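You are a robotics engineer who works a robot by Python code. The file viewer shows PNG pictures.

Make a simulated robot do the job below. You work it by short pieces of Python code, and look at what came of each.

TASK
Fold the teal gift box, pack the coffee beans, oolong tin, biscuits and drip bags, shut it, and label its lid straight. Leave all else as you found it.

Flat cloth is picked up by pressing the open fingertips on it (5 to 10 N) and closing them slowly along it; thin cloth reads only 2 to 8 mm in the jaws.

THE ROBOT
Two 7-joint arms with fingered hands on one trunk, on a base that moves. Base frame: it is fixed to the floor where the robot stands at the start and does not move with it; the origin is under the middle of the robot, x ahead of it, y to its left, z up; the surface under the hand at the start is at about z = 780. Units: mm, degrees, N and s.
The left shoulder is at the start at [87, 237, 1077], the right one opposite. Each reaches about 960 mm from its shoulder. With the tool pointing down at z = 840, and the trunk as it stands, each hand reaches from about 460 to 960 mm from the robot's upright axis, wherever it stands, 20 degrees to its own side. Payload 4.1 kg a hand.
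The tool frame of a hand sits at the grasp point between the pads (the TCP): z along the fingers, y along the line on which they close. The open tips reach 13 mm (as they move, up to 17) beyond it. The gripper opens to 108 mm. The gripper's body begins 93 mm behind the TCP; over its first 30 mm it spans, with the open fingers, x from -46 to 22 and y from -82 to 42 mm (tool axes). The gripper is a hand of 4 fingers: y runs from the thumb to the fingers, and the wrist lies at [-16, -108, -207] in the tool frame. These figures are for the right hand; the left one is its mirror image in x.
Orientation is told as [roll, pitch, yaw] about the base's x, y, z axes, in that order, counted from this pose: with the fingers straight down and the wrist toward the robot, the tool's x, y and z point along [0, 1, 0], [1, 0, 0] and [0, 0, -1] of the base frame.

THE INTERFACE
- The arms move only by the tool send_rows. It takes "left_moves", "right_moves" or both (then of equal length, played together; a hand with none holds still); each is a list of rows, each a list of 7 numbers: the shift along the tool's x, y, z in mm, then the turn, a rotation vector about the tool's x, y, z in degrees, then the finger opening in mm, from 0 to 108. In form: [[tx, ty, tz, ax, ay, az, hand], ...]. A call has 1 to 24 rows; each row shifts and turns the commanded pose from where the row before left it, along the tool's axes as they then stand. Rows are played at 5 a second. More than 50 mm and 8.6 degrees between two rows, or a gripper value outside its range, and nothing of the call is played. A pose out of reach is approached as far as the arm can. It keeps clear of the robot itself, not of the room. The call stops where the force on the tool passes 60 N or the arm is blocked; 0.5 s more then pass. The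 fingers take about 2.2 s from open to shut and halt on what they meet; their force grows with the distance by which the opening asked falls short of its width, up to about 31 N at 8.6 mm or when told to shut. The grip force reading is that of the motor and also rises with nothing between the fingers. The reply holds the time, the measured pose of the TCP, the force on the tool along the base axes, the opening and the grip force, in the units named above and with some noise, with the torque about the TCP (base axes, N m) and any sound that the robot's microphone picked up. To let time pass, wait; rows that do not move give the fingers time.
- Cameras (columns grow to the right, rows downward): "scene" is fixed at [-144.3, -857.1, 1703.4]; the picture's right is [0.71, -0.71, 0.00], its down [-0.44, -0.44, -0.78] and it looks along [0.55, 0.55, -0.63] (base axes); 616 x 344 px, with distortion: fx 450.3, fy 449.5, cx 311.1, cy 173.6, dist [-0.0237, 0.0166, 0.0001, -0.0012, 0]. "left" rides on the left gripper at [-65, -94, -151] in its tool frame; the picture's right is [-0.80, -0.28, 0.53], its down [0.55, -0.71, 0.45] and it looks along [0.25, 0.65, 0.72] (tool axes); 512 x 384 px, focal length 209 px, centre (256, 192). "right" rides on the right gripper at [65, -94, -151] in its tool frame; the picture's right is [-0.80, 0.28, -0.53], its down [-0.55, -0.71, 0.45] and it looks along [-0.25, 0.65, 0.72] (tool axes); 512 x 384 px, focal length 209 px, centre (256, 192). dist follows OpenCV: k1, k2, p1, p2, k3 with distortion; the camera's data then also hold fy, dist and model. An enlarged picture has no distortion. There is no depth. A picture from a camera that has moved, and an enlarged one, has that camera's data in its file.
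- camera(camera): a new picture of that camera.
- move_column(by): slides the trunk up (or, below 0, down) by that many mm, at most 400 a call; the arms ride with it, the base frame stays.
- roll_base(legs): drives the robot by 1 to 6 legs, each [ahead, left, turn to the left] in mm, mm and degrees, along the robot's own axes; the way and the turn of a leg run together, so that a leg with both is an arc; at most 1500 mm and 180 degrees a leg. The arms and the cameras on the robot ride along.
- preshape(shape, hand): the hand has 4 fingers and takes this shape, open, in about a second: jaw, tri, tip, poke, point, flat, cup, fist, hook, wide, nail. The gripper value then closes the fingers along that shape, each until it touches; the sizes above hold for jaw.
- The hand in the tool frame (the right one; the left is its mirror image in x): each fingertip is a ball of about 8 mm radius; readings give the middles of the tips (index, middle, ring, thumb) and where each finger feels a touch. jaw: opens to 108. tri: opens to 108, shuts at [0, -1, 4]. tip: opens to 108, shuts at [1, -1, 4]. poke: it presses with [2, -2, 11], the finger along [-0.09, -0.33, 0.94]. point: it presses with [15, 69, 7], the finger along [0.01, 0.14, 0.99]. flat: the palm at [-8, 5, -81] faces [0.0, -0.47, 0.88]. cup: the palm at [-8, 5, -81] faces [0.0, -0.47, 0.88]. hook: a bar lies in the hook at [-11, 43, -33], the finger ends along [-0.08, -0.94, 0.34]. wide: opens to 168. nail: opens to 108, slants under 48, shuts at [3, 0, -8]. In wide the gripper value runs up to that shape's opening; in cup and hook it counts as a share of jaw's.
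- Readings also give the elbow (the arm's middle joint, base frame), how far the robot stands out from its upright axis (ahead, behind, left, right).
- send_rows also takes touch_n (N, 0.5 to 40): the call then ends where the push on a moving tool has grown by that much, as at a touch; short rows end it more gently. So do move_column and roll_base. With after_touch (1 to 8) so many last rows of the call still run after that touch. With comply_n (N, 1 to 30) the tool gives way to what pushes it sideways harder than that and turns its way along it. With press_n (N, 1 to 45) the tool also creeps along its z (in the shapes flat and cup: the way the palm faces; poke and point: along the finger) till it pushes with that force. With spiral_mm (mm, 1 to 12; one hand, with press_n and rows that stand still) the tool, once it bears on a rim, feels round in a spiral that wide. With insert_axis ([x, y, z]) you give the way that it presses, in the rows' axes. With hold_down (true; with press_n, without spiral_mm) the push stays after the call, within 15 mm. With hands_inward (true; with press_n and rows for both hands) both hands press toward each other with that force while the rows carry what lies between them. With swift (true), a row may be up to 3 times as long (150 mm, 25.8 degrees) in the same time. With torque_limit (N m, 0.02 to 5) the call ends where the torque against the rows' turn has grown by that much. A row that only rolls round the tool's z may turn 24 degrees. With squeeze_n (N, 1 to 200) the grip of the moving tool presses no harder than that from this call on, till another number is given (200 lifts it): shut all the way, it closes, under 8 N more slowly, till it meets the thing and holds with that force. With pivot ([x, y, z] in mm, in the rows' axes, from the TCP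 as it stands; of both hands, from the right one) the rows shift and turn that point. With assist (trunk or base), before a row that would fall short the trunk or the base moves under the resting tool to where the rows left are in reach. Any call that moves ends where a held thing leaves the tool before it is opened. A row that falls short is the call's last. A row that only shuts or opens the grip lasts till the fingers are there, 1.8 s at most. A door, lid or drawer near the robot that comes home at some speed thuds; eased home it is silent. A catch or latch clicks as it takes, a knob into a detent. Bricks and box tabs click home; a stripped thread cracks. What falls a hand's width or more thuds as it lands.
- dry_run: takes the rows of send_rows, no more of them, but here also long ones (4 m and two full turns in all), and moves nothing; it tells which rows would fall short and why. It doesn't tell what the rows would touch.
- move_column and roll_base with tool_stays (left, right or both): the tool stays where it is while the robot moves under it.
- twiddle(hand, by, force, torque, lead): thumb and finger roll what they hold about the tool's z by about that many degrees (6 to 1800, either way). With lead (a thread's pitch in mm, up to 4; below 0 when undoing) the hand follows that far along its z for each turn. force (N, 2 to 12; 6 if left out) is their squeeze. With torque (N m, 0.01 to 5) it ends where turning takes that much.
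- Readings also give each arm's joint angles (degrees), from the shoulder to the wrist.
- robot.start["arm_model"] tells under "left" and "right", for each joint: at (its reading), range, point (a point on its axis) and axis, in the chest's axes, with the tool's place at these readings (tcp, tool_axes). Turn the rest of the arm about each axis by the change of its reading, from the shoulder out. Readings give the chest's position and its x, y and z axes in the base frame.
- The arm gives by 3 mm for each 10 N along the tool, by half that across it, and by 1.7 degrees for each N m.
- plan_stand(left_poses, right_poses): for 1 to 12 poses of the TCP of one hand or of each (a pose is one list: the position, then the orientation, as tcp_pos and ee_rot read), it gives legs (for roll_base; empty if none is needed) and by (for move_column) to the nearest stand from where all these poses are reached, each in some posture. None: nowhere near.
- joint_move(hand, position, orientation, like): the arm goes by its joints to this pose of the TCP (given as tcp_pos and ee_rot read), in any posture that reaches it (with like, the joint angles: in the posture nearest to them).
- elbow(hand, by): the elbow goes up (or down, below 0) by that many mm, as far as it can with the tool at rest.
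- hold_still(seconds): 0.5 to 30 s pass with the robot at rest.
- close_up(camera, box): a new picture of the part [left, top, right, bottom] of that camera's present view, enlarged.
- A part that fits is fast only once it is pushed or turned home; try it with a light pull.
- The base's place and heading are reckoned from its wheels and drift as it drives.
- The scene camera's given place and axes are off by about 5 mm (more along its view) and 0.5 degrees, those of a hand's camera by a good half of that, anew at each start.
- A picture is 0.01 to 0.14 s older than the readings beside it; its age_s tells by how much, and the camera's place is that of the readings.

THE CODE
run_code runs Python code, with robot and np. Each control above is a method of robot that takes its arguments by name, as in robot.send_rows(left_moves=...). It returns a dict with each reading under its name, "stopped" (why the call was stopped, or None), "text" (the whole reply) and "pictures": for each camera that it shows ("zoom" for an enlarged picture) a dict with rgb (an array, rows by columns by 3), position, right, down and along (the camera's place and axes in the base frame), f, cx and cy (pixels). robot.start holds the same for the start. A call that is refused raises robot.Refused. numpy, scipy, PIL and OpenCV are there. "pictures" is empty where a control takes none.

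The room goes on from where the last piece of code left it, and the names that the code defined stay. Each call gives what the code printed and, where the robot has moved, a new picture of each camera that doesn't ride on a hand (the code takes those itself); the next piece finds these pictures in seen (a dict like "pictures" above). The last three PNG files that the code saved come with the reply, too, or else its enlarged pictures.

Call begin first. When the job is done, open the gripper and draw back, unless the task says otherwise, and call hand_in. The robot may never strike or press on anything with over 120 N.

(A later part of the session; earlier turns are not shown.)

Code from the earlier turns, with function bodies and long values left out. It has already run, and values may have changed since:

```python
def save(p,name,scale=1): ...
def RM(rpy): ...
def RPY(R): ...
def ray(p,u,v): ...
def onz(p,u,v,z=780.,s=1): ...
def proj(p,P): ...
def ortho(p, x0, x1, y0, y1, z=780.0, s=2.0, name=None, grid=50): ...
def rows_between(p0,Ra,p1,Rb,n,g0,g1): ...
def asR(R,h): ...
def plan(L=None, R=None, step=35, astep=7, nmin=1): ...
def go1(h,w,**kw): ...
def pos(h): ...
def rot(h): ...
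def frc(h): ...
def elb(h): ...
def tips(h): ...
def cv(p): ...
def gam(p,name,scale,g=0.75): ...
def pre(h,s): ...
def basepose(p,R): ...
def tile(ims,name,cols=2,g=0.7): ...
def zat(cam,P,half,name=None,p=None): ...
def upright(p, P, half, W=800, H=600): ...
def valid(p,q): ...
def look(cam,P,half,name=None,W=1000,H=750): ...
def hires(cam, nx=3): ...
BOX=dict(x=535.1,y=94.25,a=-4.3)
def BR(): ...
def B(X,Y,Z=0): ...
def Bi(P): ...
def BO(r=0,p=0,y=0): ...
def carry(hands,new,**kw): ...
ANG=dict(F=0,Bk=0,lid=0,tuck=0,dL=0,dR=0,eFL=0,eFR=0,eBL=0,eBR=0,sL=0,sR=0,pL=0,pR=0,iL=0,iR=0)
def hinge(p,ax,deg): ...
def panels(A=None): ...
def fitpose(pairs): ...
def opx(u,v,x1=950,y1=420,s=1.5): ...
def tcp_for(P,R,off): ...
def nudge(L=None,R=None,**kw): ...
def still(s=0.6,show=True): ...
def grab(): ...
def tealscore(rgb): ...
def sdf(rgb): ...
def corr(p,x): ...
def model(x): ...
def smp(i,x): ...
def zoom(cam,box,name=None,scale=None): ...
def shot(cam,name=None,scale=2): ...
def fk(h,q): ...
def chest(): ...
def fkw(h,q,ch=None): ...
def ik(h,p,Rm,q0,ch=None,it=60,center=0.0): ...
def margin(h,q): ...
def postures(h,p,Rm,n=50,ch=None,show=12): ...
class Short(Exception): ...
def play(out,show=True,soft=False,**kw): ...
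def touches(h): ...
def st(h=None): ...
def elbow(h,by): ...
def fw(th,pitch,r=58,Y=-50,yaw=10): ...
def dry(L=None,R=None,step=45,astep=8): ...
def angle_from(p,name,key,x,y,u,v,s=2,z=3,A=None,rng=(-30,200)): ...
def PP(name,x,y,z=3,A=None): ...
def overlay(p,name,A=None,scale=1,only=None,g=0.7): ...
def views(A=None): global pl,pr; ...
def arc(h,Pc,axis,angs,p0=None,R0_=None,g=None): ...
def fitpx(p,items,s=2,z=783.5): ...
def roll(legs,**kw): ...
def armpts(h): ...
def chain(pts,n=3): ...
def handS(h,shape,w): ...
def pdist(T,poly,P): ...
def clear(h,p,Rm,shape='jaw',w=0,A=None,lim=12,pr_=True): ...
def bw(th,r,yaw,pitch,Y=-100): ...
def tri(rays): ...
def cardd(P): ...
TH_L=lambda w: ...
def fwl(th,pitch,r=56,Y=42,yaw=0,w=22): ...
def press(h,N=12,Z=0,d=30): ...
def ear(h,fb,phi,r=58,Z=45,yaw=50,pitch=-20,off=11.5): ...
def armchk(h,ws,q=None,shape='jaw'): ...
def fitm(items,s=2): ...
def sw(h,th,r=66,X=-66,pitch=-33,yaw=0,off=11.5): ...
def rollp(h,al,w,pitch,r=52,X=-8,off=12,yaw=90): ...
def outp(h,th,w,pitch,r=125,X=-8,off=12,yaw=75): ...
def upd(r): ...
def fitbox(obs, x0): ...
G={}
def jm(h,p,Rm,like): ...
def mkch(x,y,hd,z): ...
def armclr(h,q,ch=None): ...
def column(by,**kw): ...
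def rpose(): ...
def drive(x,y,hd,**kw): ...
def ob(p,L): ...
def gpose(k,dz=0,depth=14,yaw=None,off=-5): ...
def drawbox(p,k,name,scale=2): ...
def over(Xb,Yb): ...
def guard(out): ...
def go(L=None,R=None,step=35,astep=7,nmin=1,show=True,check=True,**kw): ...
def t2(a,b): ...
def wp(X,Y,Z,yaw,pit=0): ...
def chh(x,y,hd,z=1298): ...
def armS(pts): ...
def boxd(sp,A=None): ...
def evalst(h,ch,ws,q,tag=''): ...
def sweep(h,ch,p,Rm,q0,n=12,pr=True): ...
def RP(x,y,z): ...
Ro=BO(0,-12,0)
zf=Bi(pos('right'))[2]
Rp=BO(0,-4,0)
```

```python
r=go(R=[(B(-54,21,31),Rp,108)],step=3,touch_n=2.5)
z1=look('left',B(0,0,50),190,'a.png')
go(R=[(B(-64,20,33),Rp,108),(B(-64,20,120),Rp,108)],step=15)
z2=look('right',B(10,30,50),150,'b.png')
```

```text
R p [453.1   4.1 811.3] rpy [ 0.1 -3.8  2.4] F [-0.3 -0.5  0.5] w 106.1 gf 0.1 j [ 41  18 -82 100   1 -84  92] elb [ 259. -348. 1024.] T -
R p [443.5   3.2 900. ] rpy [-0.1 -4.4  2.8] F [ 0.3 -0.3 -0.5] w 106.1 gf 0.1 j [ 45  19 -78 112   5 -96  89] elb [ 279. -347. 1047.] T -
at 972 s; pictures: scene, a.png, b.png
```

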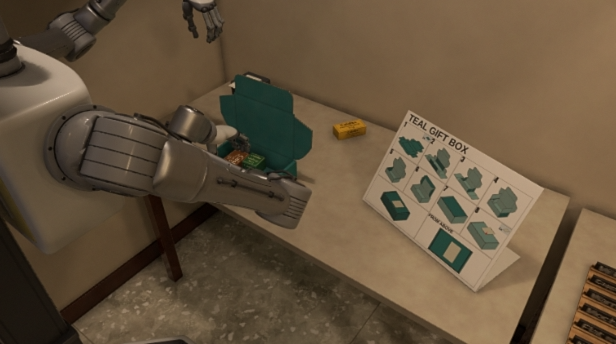

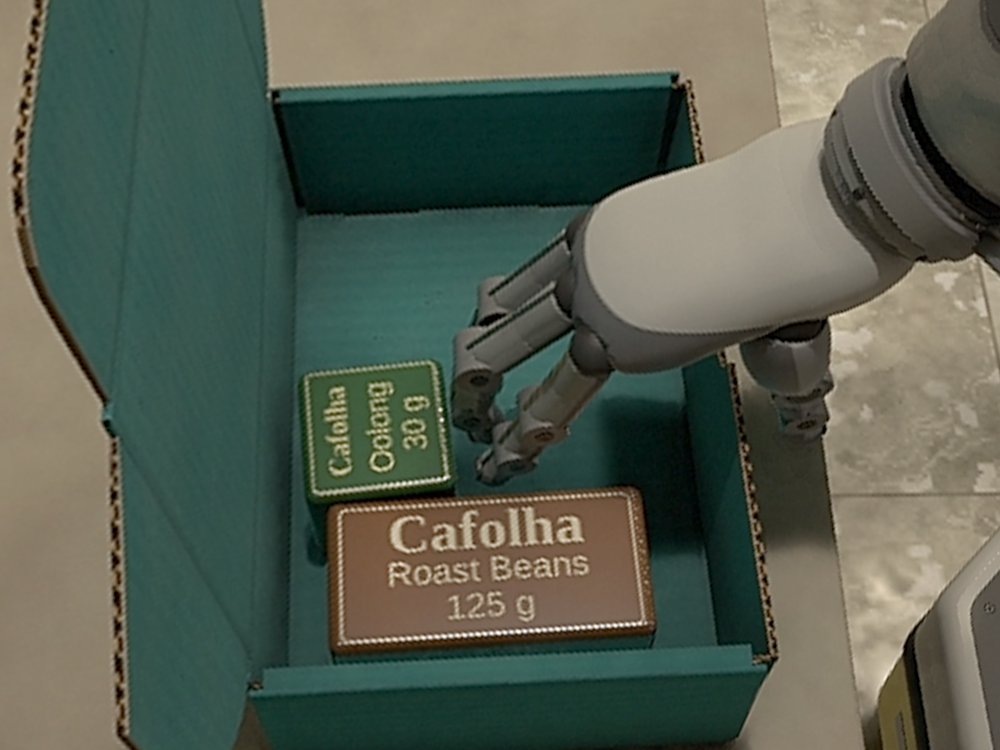

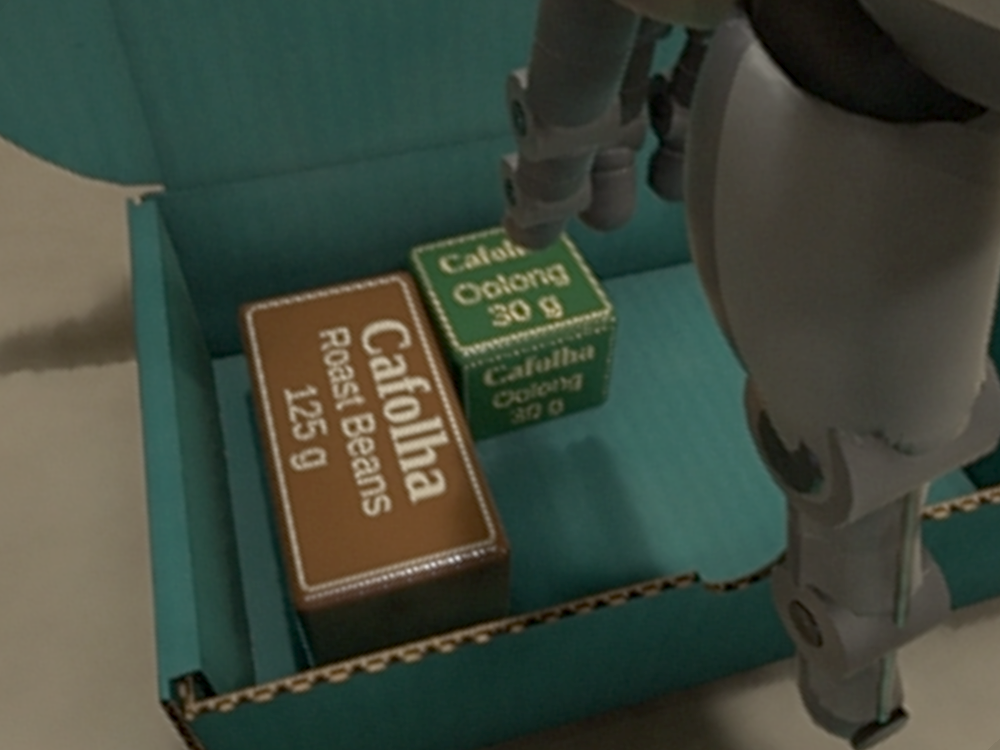

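```python
print(rpose())
w=[((450,-60,980),(0,-4,20),80),((480,-260,1075),(0,0,50),72)]
q=armchk('right',w)
ch=chh(185,-90,0)
_=evalst('right',ch,[((745,-295,1075),(0,0,50)),((900,-150,1000),(0,0,58.6)),((915,-125,805),(0,0,58.6))],q)
ch=chh(0,-90,0)
_=evalst('right',ch,[((560,-295,1075),(0,0,58)),((490,-200,1075),(0,0,80)),(B(-20,-50,200),BO(0,0,90)),(B(-20,-50,28),BO(0,0,90))],q)
```

```text
(np.float64(-80.01436746501032), np.float64(-55.71912597281386), 0.33000000000000007)
   q [ 49  36 -71 128  18 -87  74] e0.000 mg 16 card 354 tbl 312 lwall 656 bwall 532 elb [ 295. -447. 1109.]
   q [ 56  76 -60 130  71 -50  22] e0.000 mg 14 card 268 tbl 413 lwall 853 bwall 501 elb [ 205. -619. 1296.]
     [ 57  75 -60 130  72 -51  22] e0.000 mg 14 card 152 box 261 elb [ 470. -654. 1293.]
     [ 67  41 -67  90  77 -51   2] e0.000 mg 54 card 112 box 238 elb [ 609. -487. 1227.]
     [ 59  25 -73  63  77 -36 -14] e0.000 mg 48 card 39 box 136 elb [ 602. -401. 1132.]
     [ 59  75 -61 127  81 -49   9] e0.000 mg 17 card 257 box 264 elb [ 288. -652. 1301.]
     [ 63  66 -62 134  85 -53   0] e0.000 mg 10 card 313 box 213 elb [ 334. -617. 1286.]
     [ 63  42 -72 120  75 -52  -5] e0.000 mg 24 card 281 box 80 elb [ 411. -500. 1204.]
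     [ 52  34 -81 104  65 -42 -15] e0.000 mg 40 card 240 box 52 elb [ 380. -473. 1112.]
at 972 s; pictures: none, as the robot has not moved
```

```python
go(R=w)
drive(180,-56,0.33)
w2=[((860,-200,1075),(0,0,58.6),72),((905,-140,930),(0,0,58.6),72)]
armchk('right',w2+[((915,-125,805),(0,0,58.6))])
go(R=w2)
z2=look('right',[919,-127,800],90,'b.png')
```

```text
R p [ 481.6 -260.3 1072.5] rpy [ 0.1 -0.1 49.9] F [0.9 0.5 0.5] w 72.7 gf 0.1 j [ 57  76 -60 131  72 -51  22] elb [ 202. -620. 1292.] T -
robot [172. -54.] 0.1 [728.0, 289.0, 548.0, 636.0] None
   q [ 69  57 -62 102  86 -55  -1] e0.000 mg 42 card 167 tbl 413 lwall 791 bwall 124 elb [ 561. -530. 1274.]
   q [ 64  40 -68  82  78 -46  -6] e0.000 mg 62 card 77 tbl 268 lwall 731 bwall 79 elb [ 594. -448. 1192.]
   q [ 58  28 -71  63  81 -38 -20] e0.000 mg 51 card 51 tbl 143 lwall 716 bwall 69 elb [ 591. -385. 1129.]
R p [ 906.1 -140.2  932.6] rpy [ 0.   0.1 58.5] F [ 0.8 -0.   0.2] w 72.7 gf 0.0 j [ 63  40 -67  83  77 -47  -6] elb [ 590. -453. 1192.] T -
at 981 s; pictures: scene, b.png
```

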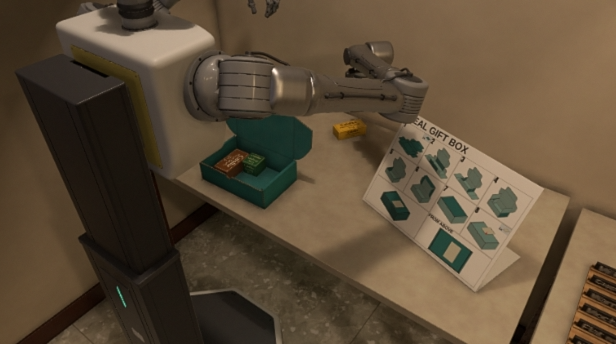

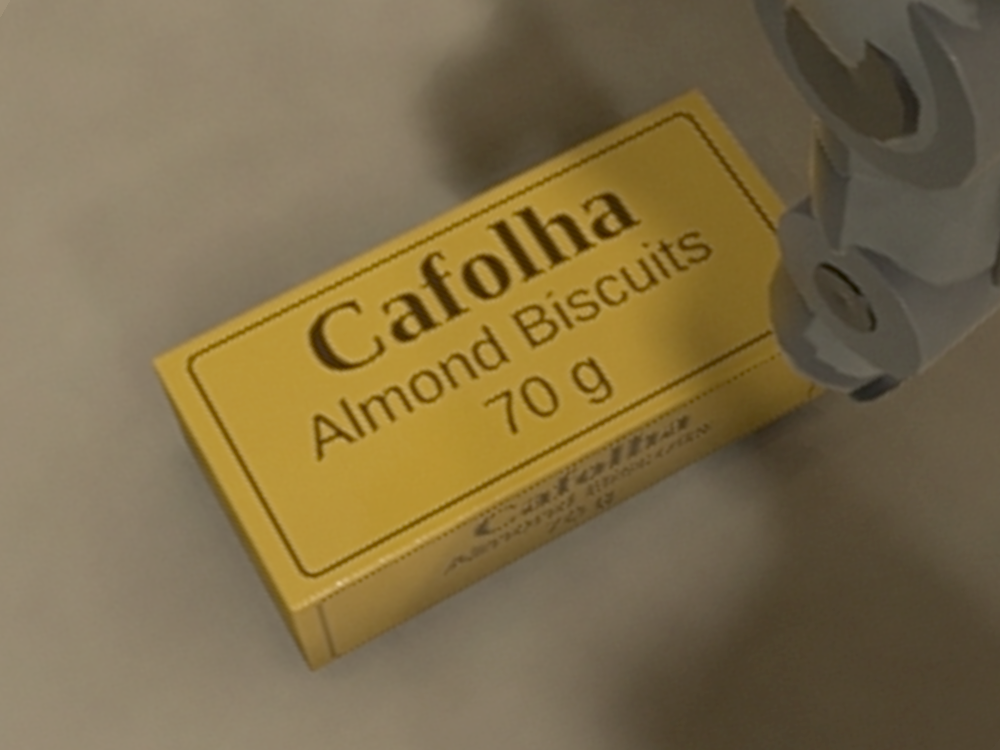

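```python
obs=[(z2,1,c,u,v) for c,u,v in [((-1,1,1),152,361),((1,1,1),697,88),((-1,-1,1),291,612),((-1,-1,0),313,673)]]
x=fitbox(obs,G['bisc'])
print([onz(z2,u,v,815).round(1) for u,v in [(152,361),(697,88),(291,612)]])
```

```text
[ 920.1 -128.   -31.2  110.5   51.5   35.9] rms 0.04
[array([886.6, -76.7, 815. ]), array([ 981.6, -134.3,  815. ]), array([ 859.8, -121. ,  815. ])]
at 981 s; pictures: none, as the robot has not moved
```

```python
G['bisc']=[920.3,-128,-31.2,110,51.6,35]
Rm=RM([0,0,58.8]); pg=np.array([920.3,-128,806.5])+Rm[:,0]*5
go(R=[(pg+[0,0,45],Rm,70)])
go(R=[(pg,Rm,70)],step=8,touch_n=4,show=False)
go(R=[(pg,Rm,0)],squeeze_n=10,show=False); still(0.7,False); st('right')
go(R=[(pg+[0,0,40],Rm,0)],step=10); still(0.5,False)
z2=look('right',pg+[0,0,35],100,'b.png')
```

```text
R p [ 915.7 -125.7  851.7] rpy [ 0.1  0.2 58.5] F [-0.2  1.  -1.1] w 70.7 gf 0.0 j [ 60  32 -70  71  78 -41 -13] elb [ 591. -410. 1152.] T -
R p [ 918.8 -126.5  805.6] rpy [-0.4  0.1 58.6] F [-0.5 -0.3  0. ] w 46.8 gf 10.2 j [ 58  28 -70  65  78 -38 -18] elb [ 586. -390. 1125.] T  [[9.6, 25.7, 4.2], [-10.2, 25.1, 4.3], [-26.9, 23.7, 1.5], [-2.5, -27.2, 3.3]]
R p [ 915.7 -123.8  847.4] rpy [-0.1 -0.1 58.5] F [ 0.1 -0.  -0.7] w 45.8 gf 9.7 j [ 59  31 -68  71  77 -41 -14] elb [ 590. -407. 1146.] T  [[9.3, 23.8, 4.5], [-9.2, 24.3, 3.7], [-27.5, 24.5, -0.2], [-3.7, -26.4, 3.5]]
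at 988 s; pictures: scene, b.png
```

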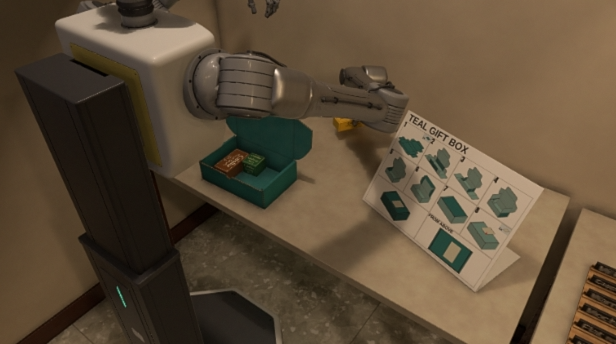

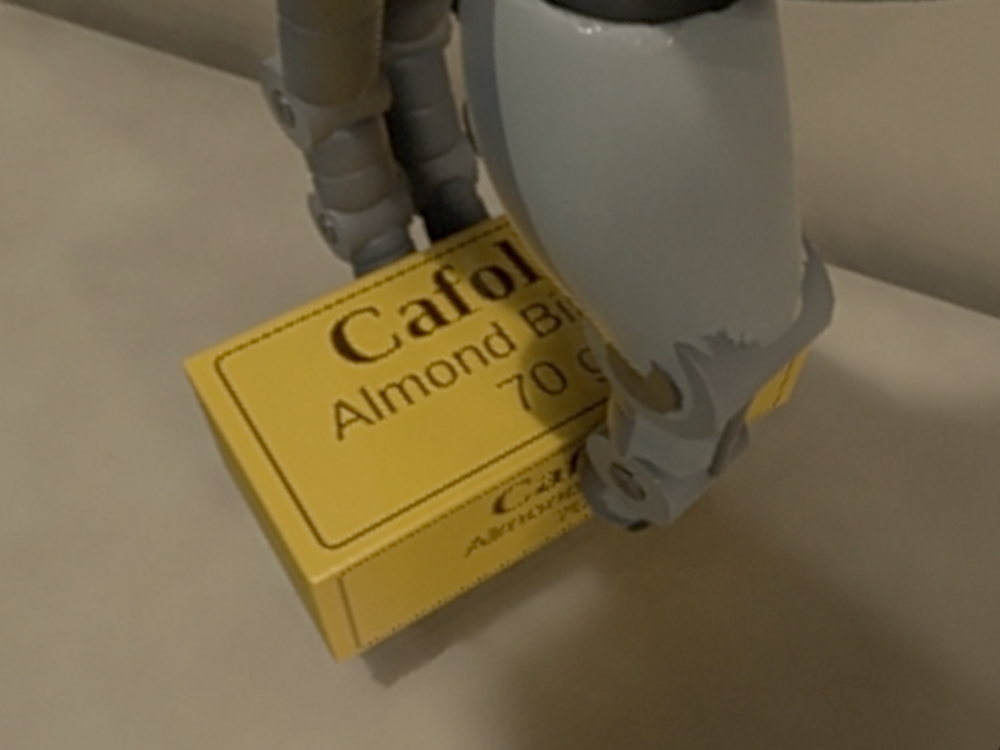

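```python
go(R=[((880,-170,1000),Rm,0),((760,-260,1085),Rm,0)])
drive(-15,-54,0.1)
w=[((490,-200,1075),(0,0,80),0),(B(-25,-50,220),BO(0,0,90),0),(B(-20,-48,115),BO(0,0,90),0)]
armchk('right',w+[(B(-20,-48,30),BO(0,0,90))])
go(L=[((590,190,1180),(0,0,-80),40)],show=False)
go(R=w)
z1=look('left',B(0,0,50),190,'a.png')
z2=look('right',B(-10,20,50),170,'b.png')
```

```text
R p [ 761.1 -261.3 1085. ] rpy [-0.1 -0.1 59. ] F [-0.5  0.2 -1.6] w 46.0 gf 9.7 j [ 60  73 -57 123  85 -53   4] elb [ 474. -610. 1294.] T  [[9.6, 23.9, 4.1], [-10.4, 23.3, 4.4], [-27.2, 24.5, -0.5], [-3.2, -26.5, 2.7]]
robot [-16. -54.] 0.3 [728.0, 289.0, 548.0, 624.0] None
   q [ 60  70 -57 132  91 -54  -8] e0.000 mg 12 card 305 tbl 413 lwall 785 bwall 500 elb [ 302. -599. 1284.]
   q [ 62  47 -67 123  80 -56  -9] e0.000 mg 21 card 307 tbl 338 lwall 646 bwall 482 elb [ 385. -493. 1209.]
   q [ 54  42 -73 114  72 -50 -15] e0.000 mg 30 card 279 tbl 233 lwall 644 bwall 478 elb [ 370. -479. 1150.]
   q [ 49  38 -76 105  69 -45 -22] e0.000 mg 39 card 251 tbl 148 lwall 644 bwall 478 elb [ 355. -461. 1107.]
R p [491.6 -59.6 894.5] rpy [ 0.2  0.  92.7] F [ 0.3  0.8 -0.7] w 45.9 gf 10.3 j [ 54  42 -72 115  71 -50 -14] elb [ 370. -479. 1151.] T  [[9.6, 23.7, 3.4], [-8.8, 24.1, 3.2], [-27.6, 23.5, 0.3], [-2.5, -27.7, 3.0]]
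at 997 s; pictures: scene, a.png, b.png
```

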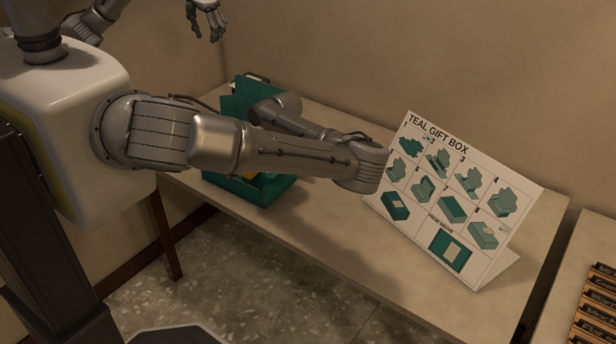

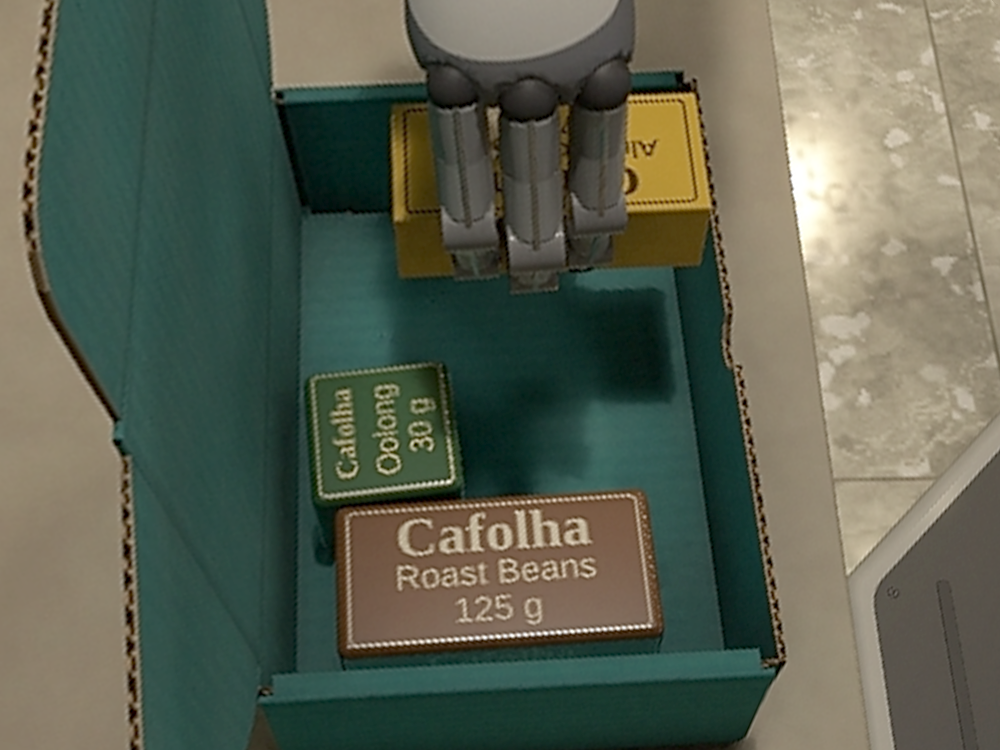

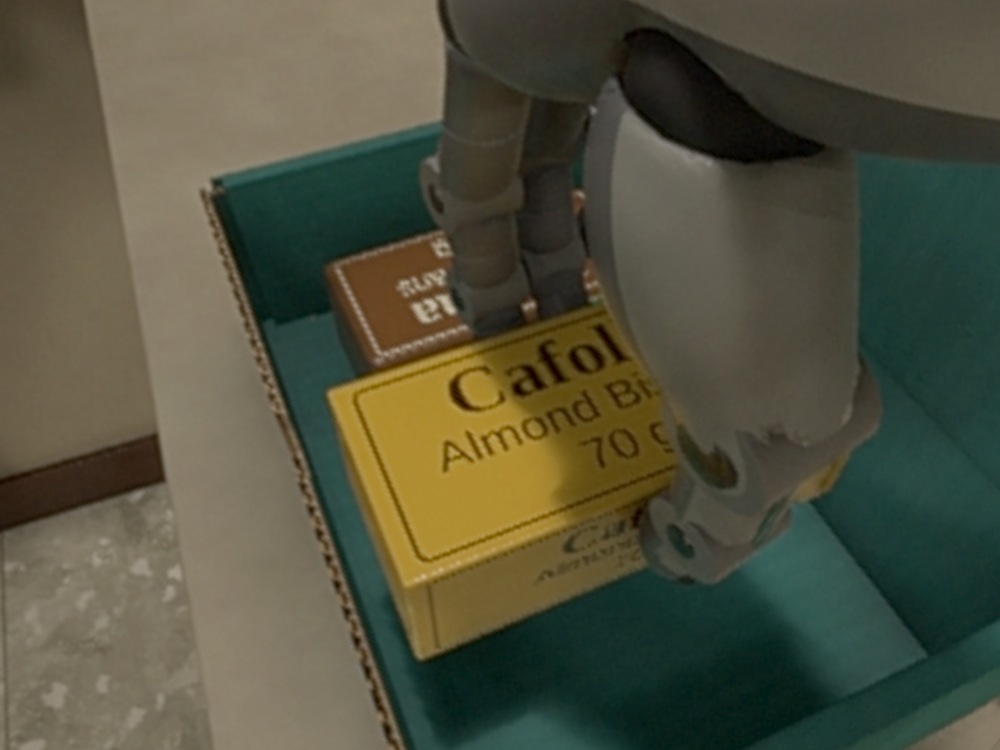

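```python
for n,a,b in [('beanFL',(664,637),(323,264)),('wallF',(761,648),(226,190)),('bisFL',(714,207),(327,390)),('bisFR',(697,92),(405,588))]:
    P,e=t2(a,b); print(n,Bi(P).round(1),e)
print('R floor',[Bi(onz(z2,u,v,784)).round(1) for u,v in [(273,325),(812,503),(928,657)]])
print('R top',[Bi(onz(z2,u,v,857)).round(1) for u,v in [(226,190),(437,135),(690,748),(998,620),(203,190),(393,748)]])
print('L floor',[Bi(onz(z1,u,v,784)).round(1) for u,v in [(302,214),(296,668),(724,648)]],[Bi(onz(z1,u,v,857)).round(1) for u,v in [(285,101),(675,85),(272,675),(761,648)]])
```

```text
beanFL [-50.1 104.8  43.4] [1.6, 1.6]
wallF [-76.7 121.9  75.8] [1.9, 1.9]
bisFL [-73.6 -21.9 122.5] [2.0, 2.0]
bisFR [-73.9 -74.1 121.7] [2.2, 2.2]
R floor [array([-72.9, 119.4,   4. ]), array([ 84.9, -46.8,   4. ]), array([  83.9, -108.9,    4. ])]
R top [array([-74.9, 119.6,  77. ]), array([  7.4, 119.9,  77. ]), array([ -23.6, -114.2,   77. ]), array([  60.3, -119.1,   77. ]), array([-82.5, 123. ,  77. ]), array([-83.4, -87.7,  77. ])]
L floor [array([  81.1, -112.7,    4. ]), array([81.8, 95.4,  4. ]), array([-79. ,  96.6,   4. ])] [array([  79.7, -115.6,   77. ]), array([ -77.2, -115. ,   77. ]), array([ 80.8, 122.7,  77. ]), array([-78.4, 122.5,  77. ])]
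at 997 s; pictures: none, as the robot has not moved
```

```python
BOX.update(x=508.8,y=-10.9)
R9=BO(0,0,90)
go(R=[(B(-13,-48,100),R9,0),(B(-13,-48,55),R9,0)],step=10,touch_n=4,show=False)
r=go(R=[(B(-13,-48,24),R9,0)],step=3,touch_n=3)
zf=Bi(pos('right'))[2]; print('floor',zf)
go(R=[(B(-13,-48,zf),R9,58)],show=False); still(0.7,False); st('right')
go(R=[(B(-13,-47,zf+30),R9,58),(B(-13,-47,zf+85),R9,58)],step=10)
z1=look('left',B(0,0,50),190,'a.png')
z2=look('right',B(-10,-40,50),150,'b.png')
for Y in (-72,-104): clear('right',B(-15,Y,26),R9,'jaw',108,ANG,lim=25)
```

```text
R p [498.5 -58.5 808.7] rpy [-0.2 -0.1 92.6] F [-0.1  0.2  0.4] w 45.8 gf 9.9 j [ 49  37 -76 104  69 -45 -22] elb [ 357. -460. 1105.] T  [[9.0, 23.7, 4.0], [-9.4, 24.1, 4.0], [-27.4, 23.9, 0.9], [-3.5, -26.2, 3.2]]
  STOPPED: stopped in row 11 (right hand): the force on the tool changed by as mu
floor 28.700000000000045
R p [497.5 -60.8 809.5] rpy [ 0.2  0.2 92.6] F [ 0.1 -0.5  0.4] w 57.8 gf 0.0 j [ 49  37 -76 105  69 -45 -22] elb [ 355. -459. 1104.] T -
R p [498.  -57.6 892.7] rpy [-0.1  0.1 93.1] F [-0.9 -0.1  0.3] w 57.8 gf 0.0 j [ 54  41 -72 114  72 -51 -16] elb [ 372. -475. 1145.] T -
  clr r idx/table:14 idx/base:11 mid/table:14 mid/base:11 ring/table:18 ring/base:15 thb/table:15 thb/base:14 thb/eBR:8 thb/eFR:1 thb/sR:-2 thb/pR:-3 thb/iR:3
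  clr r idx/table:14 idx/base:11 mid/table:14 mid/base:11 ring/table:18 ring/base:15 thb/table:15 thb/sR:21 thb/pR:22
at 1007 s; pictures: scene, a.png, b.png
```

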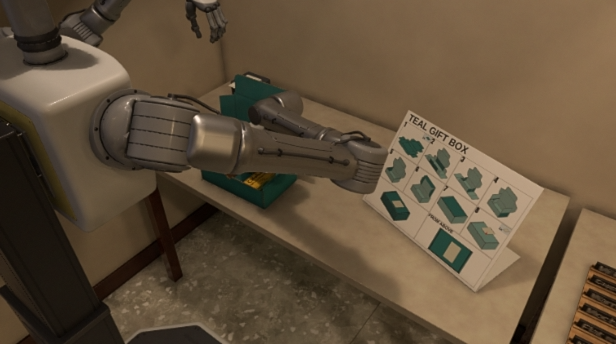

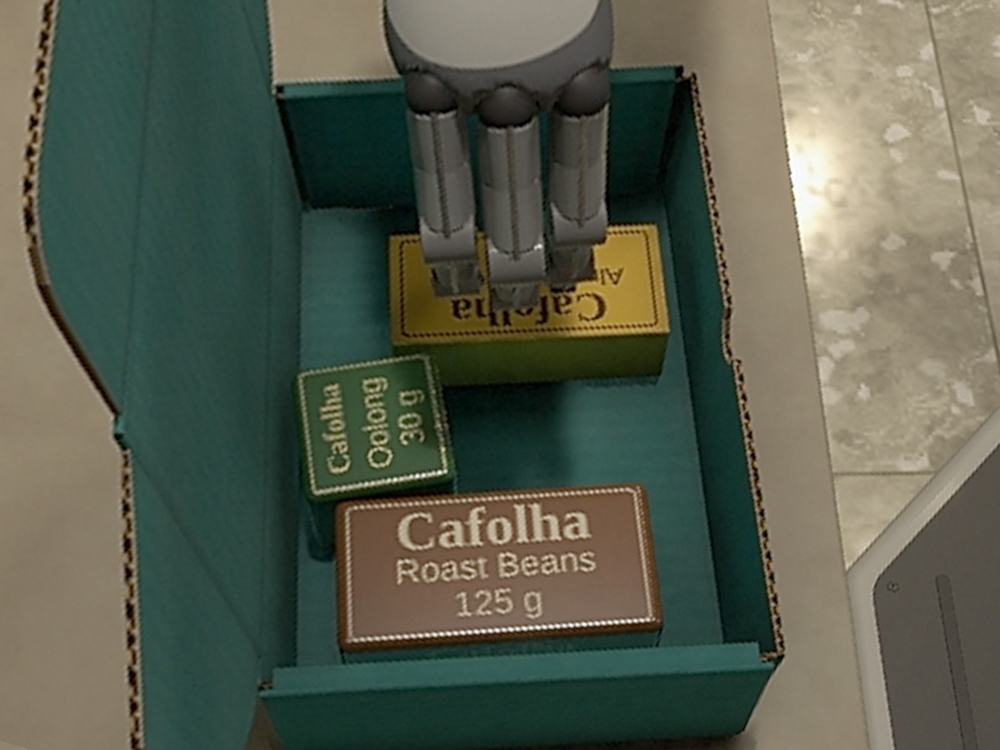

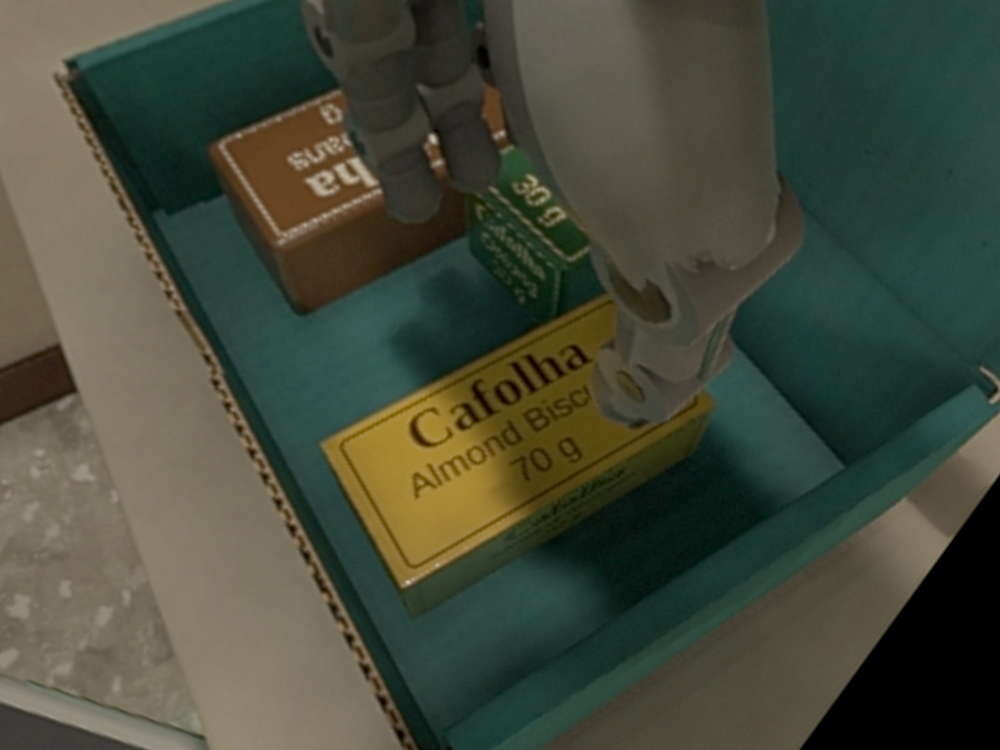

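```python
for n,a,b in [('beanFL',(663,630),(205,146)),('wallF',(758,643),(77,67)),('bisFL',(671,333),(320,443)),('bisFR',(659,223),(401,590)),('bisBR',(388,236),(717,404)),('wallRB',(284,97),(975,386)),('wallRF',(675,80),(442,733))]:
    P,e=t2(a,b); print(n,Bi(P).round(1),e)
print('R',[Bi(onz(z2,u,v,817)).round(1) for u,v in [(320,443),(401,590),(717,404)]],[Bi(onz(z2,u,v,857)).round(1) for u,v in [(975,386),(442,733),(77,67)]])
R94=BO(0,-4,90)
for Y in (-75,-104): clear('right',B(-19,Y,29),R94,'jaw',108,ANG,lim=25)
```

```text
beanFL [-50.2 102.2  43.5] [1.5, 1.5]
wallF [-76.5 120.6  77.7] [1.2, 1.2]
bisFL [-67.1 -23.8  35.6] [2.2, 2.2]
bisFR [-67.9 -76.8  36. ] [2.3, 2.3]
bisBR [ 43.9 -77.3  36.3] [2.3, 2.3]
wallRB [  82.4 -120.2   76.9] [2.9, 2.9]
wallRF [ -76.4 -120.2   74. ] [1.6, 1.6]
R [array([-65.1, -25. ,  37. ]), array([-65.7, -77.6,  37. ]), array([ 45.9, -78.2,  37. ])] [array([  85.6, -121.5,   77. ]), array([ -74.8, -121. ,   77. ]), array([-75.3, 121.2,  77. ])]
  clr r idx/table:21 idx/base:18 mid/table:21 mid/base:18 ring/base:22 thb/table:14 thb/base:14 thb/eBR:13 thb/eFR:3 thb/sR:0 thb/pR:2 thb/iR:9
  clr r idx/table:21 idx/base:18 mid/table:21 mid/base:18 ring/base:22 thb/table:14 thb/sR:25
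at 1007 s; pictures: none, as the robot has not moved
```

```python
R96=BO(0,-6,90)
go(R=[(B(-19,-74,112),R96,108)],step=12,show=False); still(1.0,False)
print(Bi(np.array(tips('right'))).round(1))
r=go(R=[(B(-19,-74,27),R96,108)],step=5,touch_n=2.5)
print(Bi(np.array(tips('right'))).round(1))
z1=look('left',B(0,-20,50),190,'a.png')
z2=look('right',B(-10,-90,50),130,'b.png')
```

```text
[[ -27.5  -13.3  115. ]
 [  -8.3  -13.9  113.4]
 [  10.1  -12.7  118.2]
 [ -10.5 -135.8  102.6]]
R p [491.6 -85.7 849.9] rpy [-0.1 -6.1 92.6] F [-0.6 -1.7 -0.1] w 105.9 gf 0.0 j [ 47  44 -71 111  76 -43 -27] elb [ 337. -504. 1124.] T  [-, -, -, [-3.8, -49.4, -12.3]]
  STOPPED: stopped in row 10 (right hand): the force on the tool changed by as mu
[[ -30.7  -12.6   73.1]
 [ -11.5  -13.2   71.5]
 [   6.9  -12.    76.3]
 [ -13.9 -135.1   61.1]]
at 1012 s; pictures: scene, a.png, b.png
```

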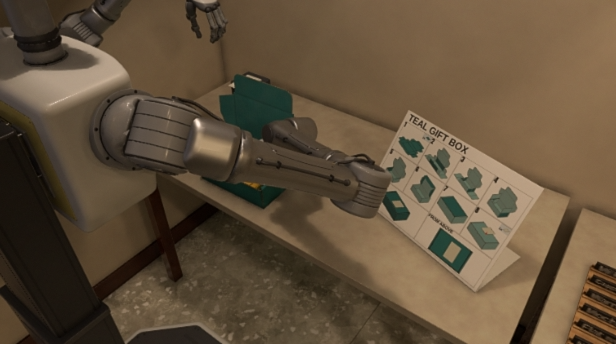

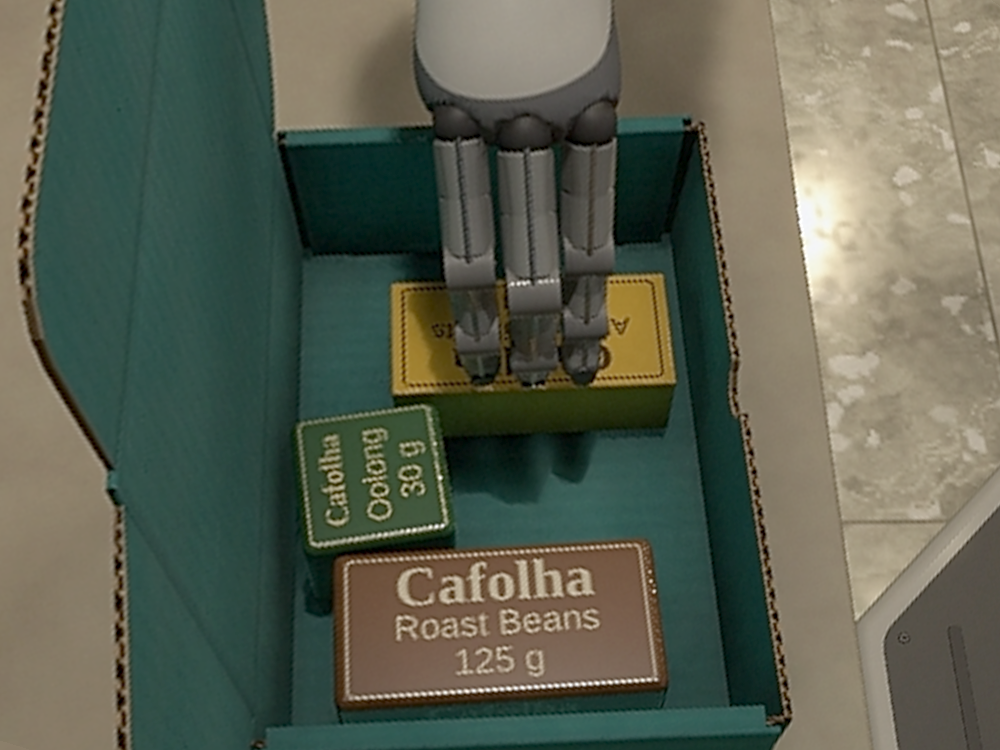

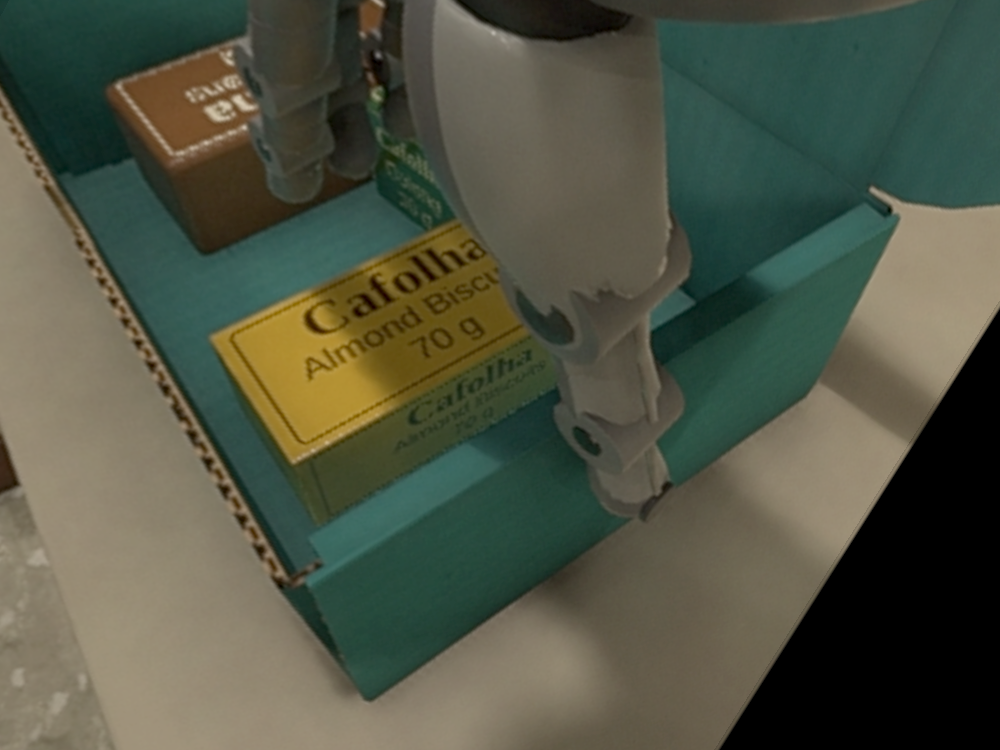

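```python
go(R=[(B(-19,-76,125),R96,108)],step=12,show=False)
pre('right','wide')
go(R=[(B(-19,-80,125),R96,128)],show=False); still(1.0,False); st('right')
print(np.round((np.array(tips('right'))-pos('right'))@rot('right'),1))
z1=look('left',B(0,-20,50),190,'a.png')
z2=look('right',B(-10,-70,50),150,'b.png')
```

```text
right wide w 164.3 [[8.6, 91.4, -18.5], [-10.9, 89.3, -16.9], [-27.4, 90.0, -19.2], [-10.1, -88.6, -15.6]]
R p [492.8 -92.5 905.5] rpy [ 0.  -6.1 92.6] F [ 0.3  0.1 -0.6] w 128.1 gf 0.1 j [ 50  48 -68 117  79 -46 -24] elb [ 341. -520. 1150.] T -
[[  8.6  70.7  -2.7]
 [ -9.3  71.3  -2.1]
 [-27.   72.3  -6. ]
 [ -7.6 -70.4  -4. ]]
at 1016 s; pictures: scene, a.png, b.png
```

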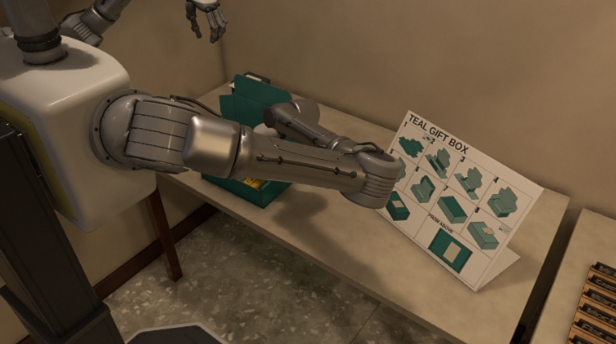

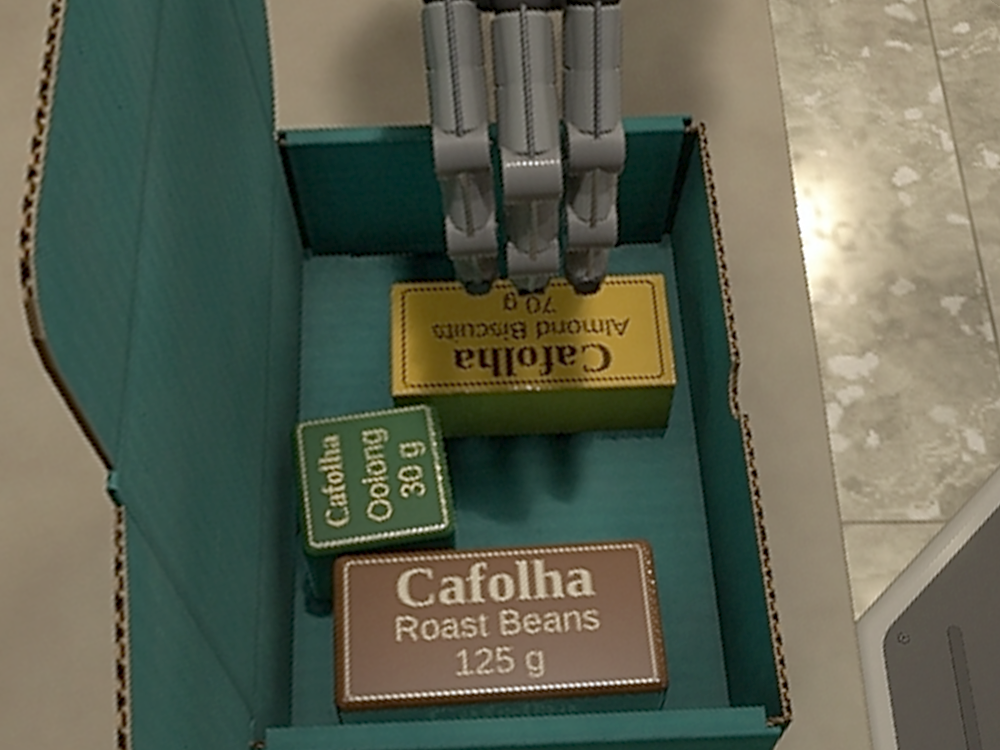

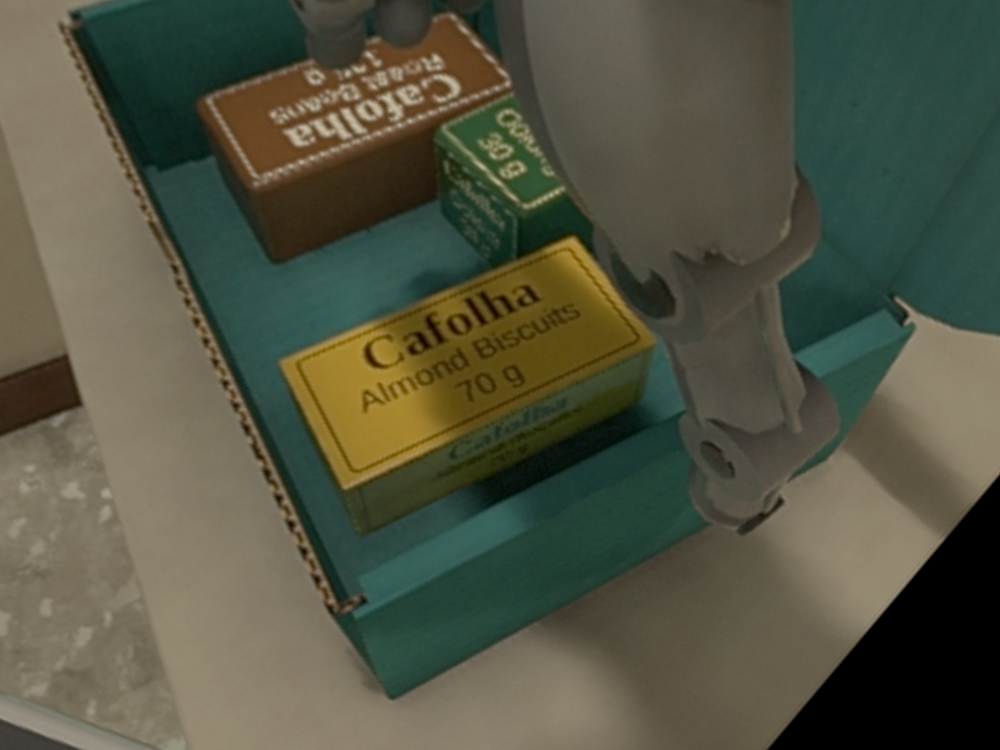

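```python
for n,a,b in [('beanFL',(669,690),(196,98)),('wallF',(763,705),(78,17)),('bisFL',(676,384),(279,361)),('bisFR',(664,273),(342,491)),('bisBR',(391,283),(656,343)),('bisBL',(392,395),(574,236)),('wallRB',(287,145),(885,309)),('wallRF',(684,130),(358,579))]:
    P,e=t2(a,b); print(n,Bi(P).round(1),e)
print('R',[Bi(onz(z2,u,v,817)).round(1) for u,v in [(279,361),(342,491),(656,343),(574,236)]],[Bi(onz(z2,u,v,857)).round(1) for u,v in [(885,309),(358,579),(78,17),(350,613),(915,325)]],[Bi(onz(z2,u,v,780.5)).round(1) for u,v in [(393,697),(828,458)]])
```

```text
beanFL [-49.1 104.9  44. ] [2.3, 2.3]
wallF [-75.4 123.5  77.5] [0.9, 0.9]
bisFL [-66.6 -21.3  35.6] [2.1, 2.1]
bisFR [-67.8 -73.9  35.6] [1.9, 1.9]
bisBR [ 43.2 -75.6  35.7] [2.0, 2.0]
bisBL [ 44.2 -22.8  36. ] [2.6, 2.6]
wallRB [  82.1 -117.9   75.7] [3.2, 3.2]
wallRF [ -76.7 -116.5   73.8] [2.1, 2.1]
R [array([-64.7, -22.7,  37. ]), array([-66. , -75.1,  37. ]), array([ 44.6, -76.7,  37. ]), array([ 46.3, -24. ,  37. ])] [array([  84.8, -119.3,   77. ]), array([ -74.8, -118.3,   77. ]), array([-74.4, 124. ,  77. ]), array([ -79.7, -124.7,   77. ]), array([  88. , -127.5,   77. ])] [array([ -77.7, -125.1,    0.5]), array([  87.8, -127.3,    0.5])]
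at 1016 s; pictures: none, as the robot has not moved
```

```python
R93=BO(0,-3,89.5)
r=go(R=[(B(-19,-81,70),R93,128)],step=10,touch_n=3,show=False)
r=go(R=[(B(-19,-81,22),R93,128)],step=5,touch_n=2.5)
print(Bi(np.array(tips('right'))).round(1))
if Bi(pos('right'))[2]<26:
    r=go(R=[(B(-19,-110.5,22),R93,128)],step=3,touch_n=2.5)
    print(Bi(np.array(tips('right'))).round(1))
    go(R=[(B(-19,-104,24),R93,128),(B(-19,-100,120),R93,128)],step=12)
z1=look('left',B(0,-20,50),190,'a.png')
z2=look('right',B(-10,-50,50),170,'b.png')
```

```text
R p [494.8 -93.6 803.7] rpy [ 0.2 -3.3 92.3] F [-0.2 -1.4  1. ] w 126.3 gf 0.0 j [ 45  42 -73 106  74 -43 -30] elb [ 334. -490. 1104.] T  [-, -, -, [0.5, -38.7, -54.9]]
[[ -26.1  -11.5   30.5]
 [  -7.7  -11.    28.1]
 [   9.6  -10.3   33.8]
 [  -9.5 -152.7   24.5]]
R p [ 496.  -122.9  802. ] rpy [-0.1 -2.9 92.2] F [-0.2  1.5  0.6] w 126.2 gf 0.1 j [ 44  45 -72 106  76 -42 -32] elb [ 324. -508. 1112.] T  [-, -, [-28.4, 65.6, -8.7], -]
[[ -26.1  -40.8   28.3]
 [  -7.7  -40.4   25.9]
 [   9.5  -39.6   31.7]
 [  -9.8 -182.1   23.3]]
R p [ 493.7 -112.   900.4] rpy [-0.2 -3.  92.3] F [ 0.2  0.1 -0.1] w 126.3 gf 0.0 j [ 50  50 -69 118  78 -48 -22] elb [ 340. -526. 1158.] T -
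at 1027 s; pictures: scene, a.png, b.png
```

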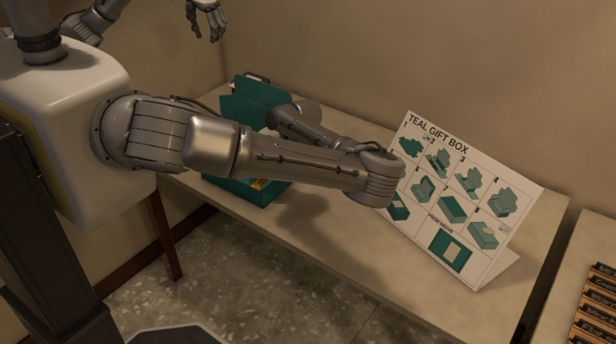

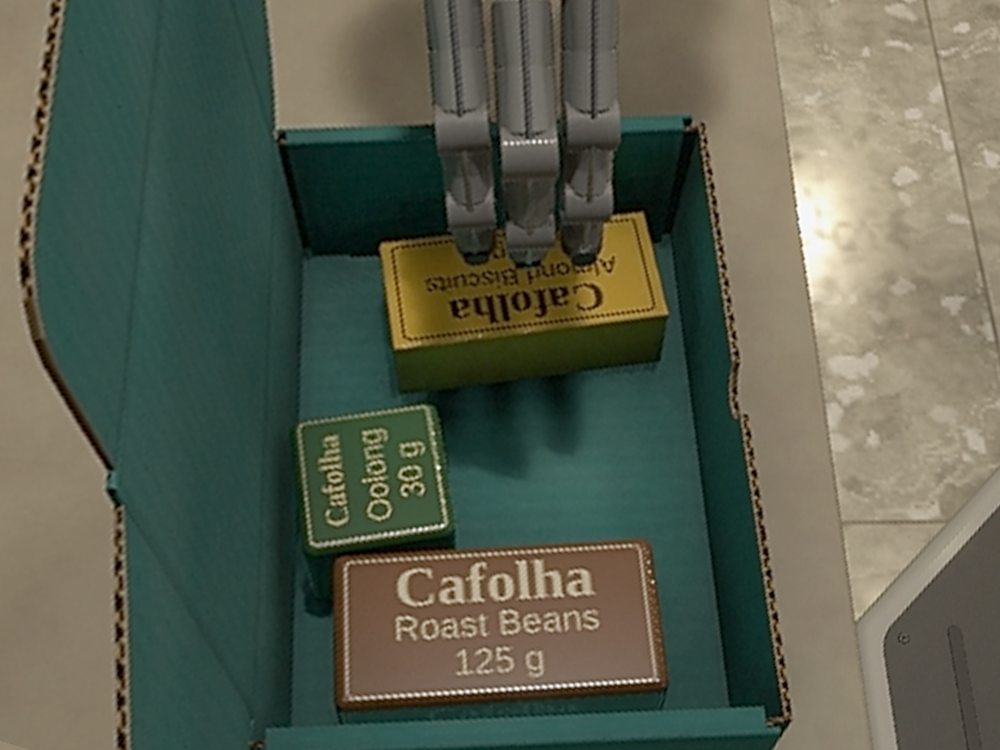

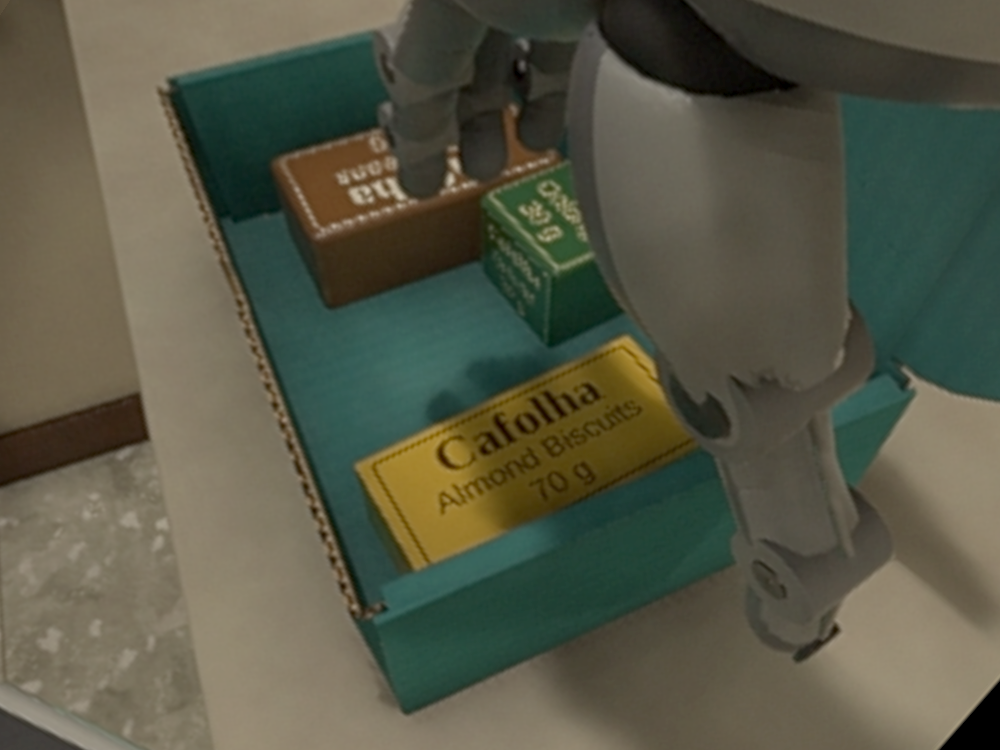

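```python
print('L',[Bi(onz(z1,u,v,817)).round(1) for u,v in [(669,315),(644,211),(379,243),(394,350)]],[Bi(onz(z1,u,v,784)).round(1) for u,v in [(660,361),(401,392),(304,255),(670,243)]],[Bi(onz(z1,u,v,857)).round(1) for u,v in [(287,145),(684,130)]])
print('R',[Bi(onz(z2,u,v,817)).round(1) for u,v in [(354,463),(628,334)]],[Bi(onz(z2,u,v,857)).round(1) for u,v in [(380,588),(885,372)]])
```

```text
L [array([-69.2, -52.2,  37. ]), array([ -64.5, -104.4,   37. ]), array([ 45.9, -93.7,  37. ]), array([ 40.7, -41.5,  37. ])] [array([-68.4, -51.1,   4. ]), array([ 39.7, -41.7,   4. ]), array([  80.5, -113.1,    4. ]), array([ -79.2, -111.2,    4. ])] [array([  79.3, -114.1,   77. ]), array([ -78.2, -113.5,   77. ])]
R [array([-65.4, -53.7,  37. ]), array([ 46. , -43.5,  37. ])] [array([ -74.9, -117.6,   77. ]), array([  85.9, -117.4,   77. ])]
at 1027 s; pictures: none, as the robot has not moved
```

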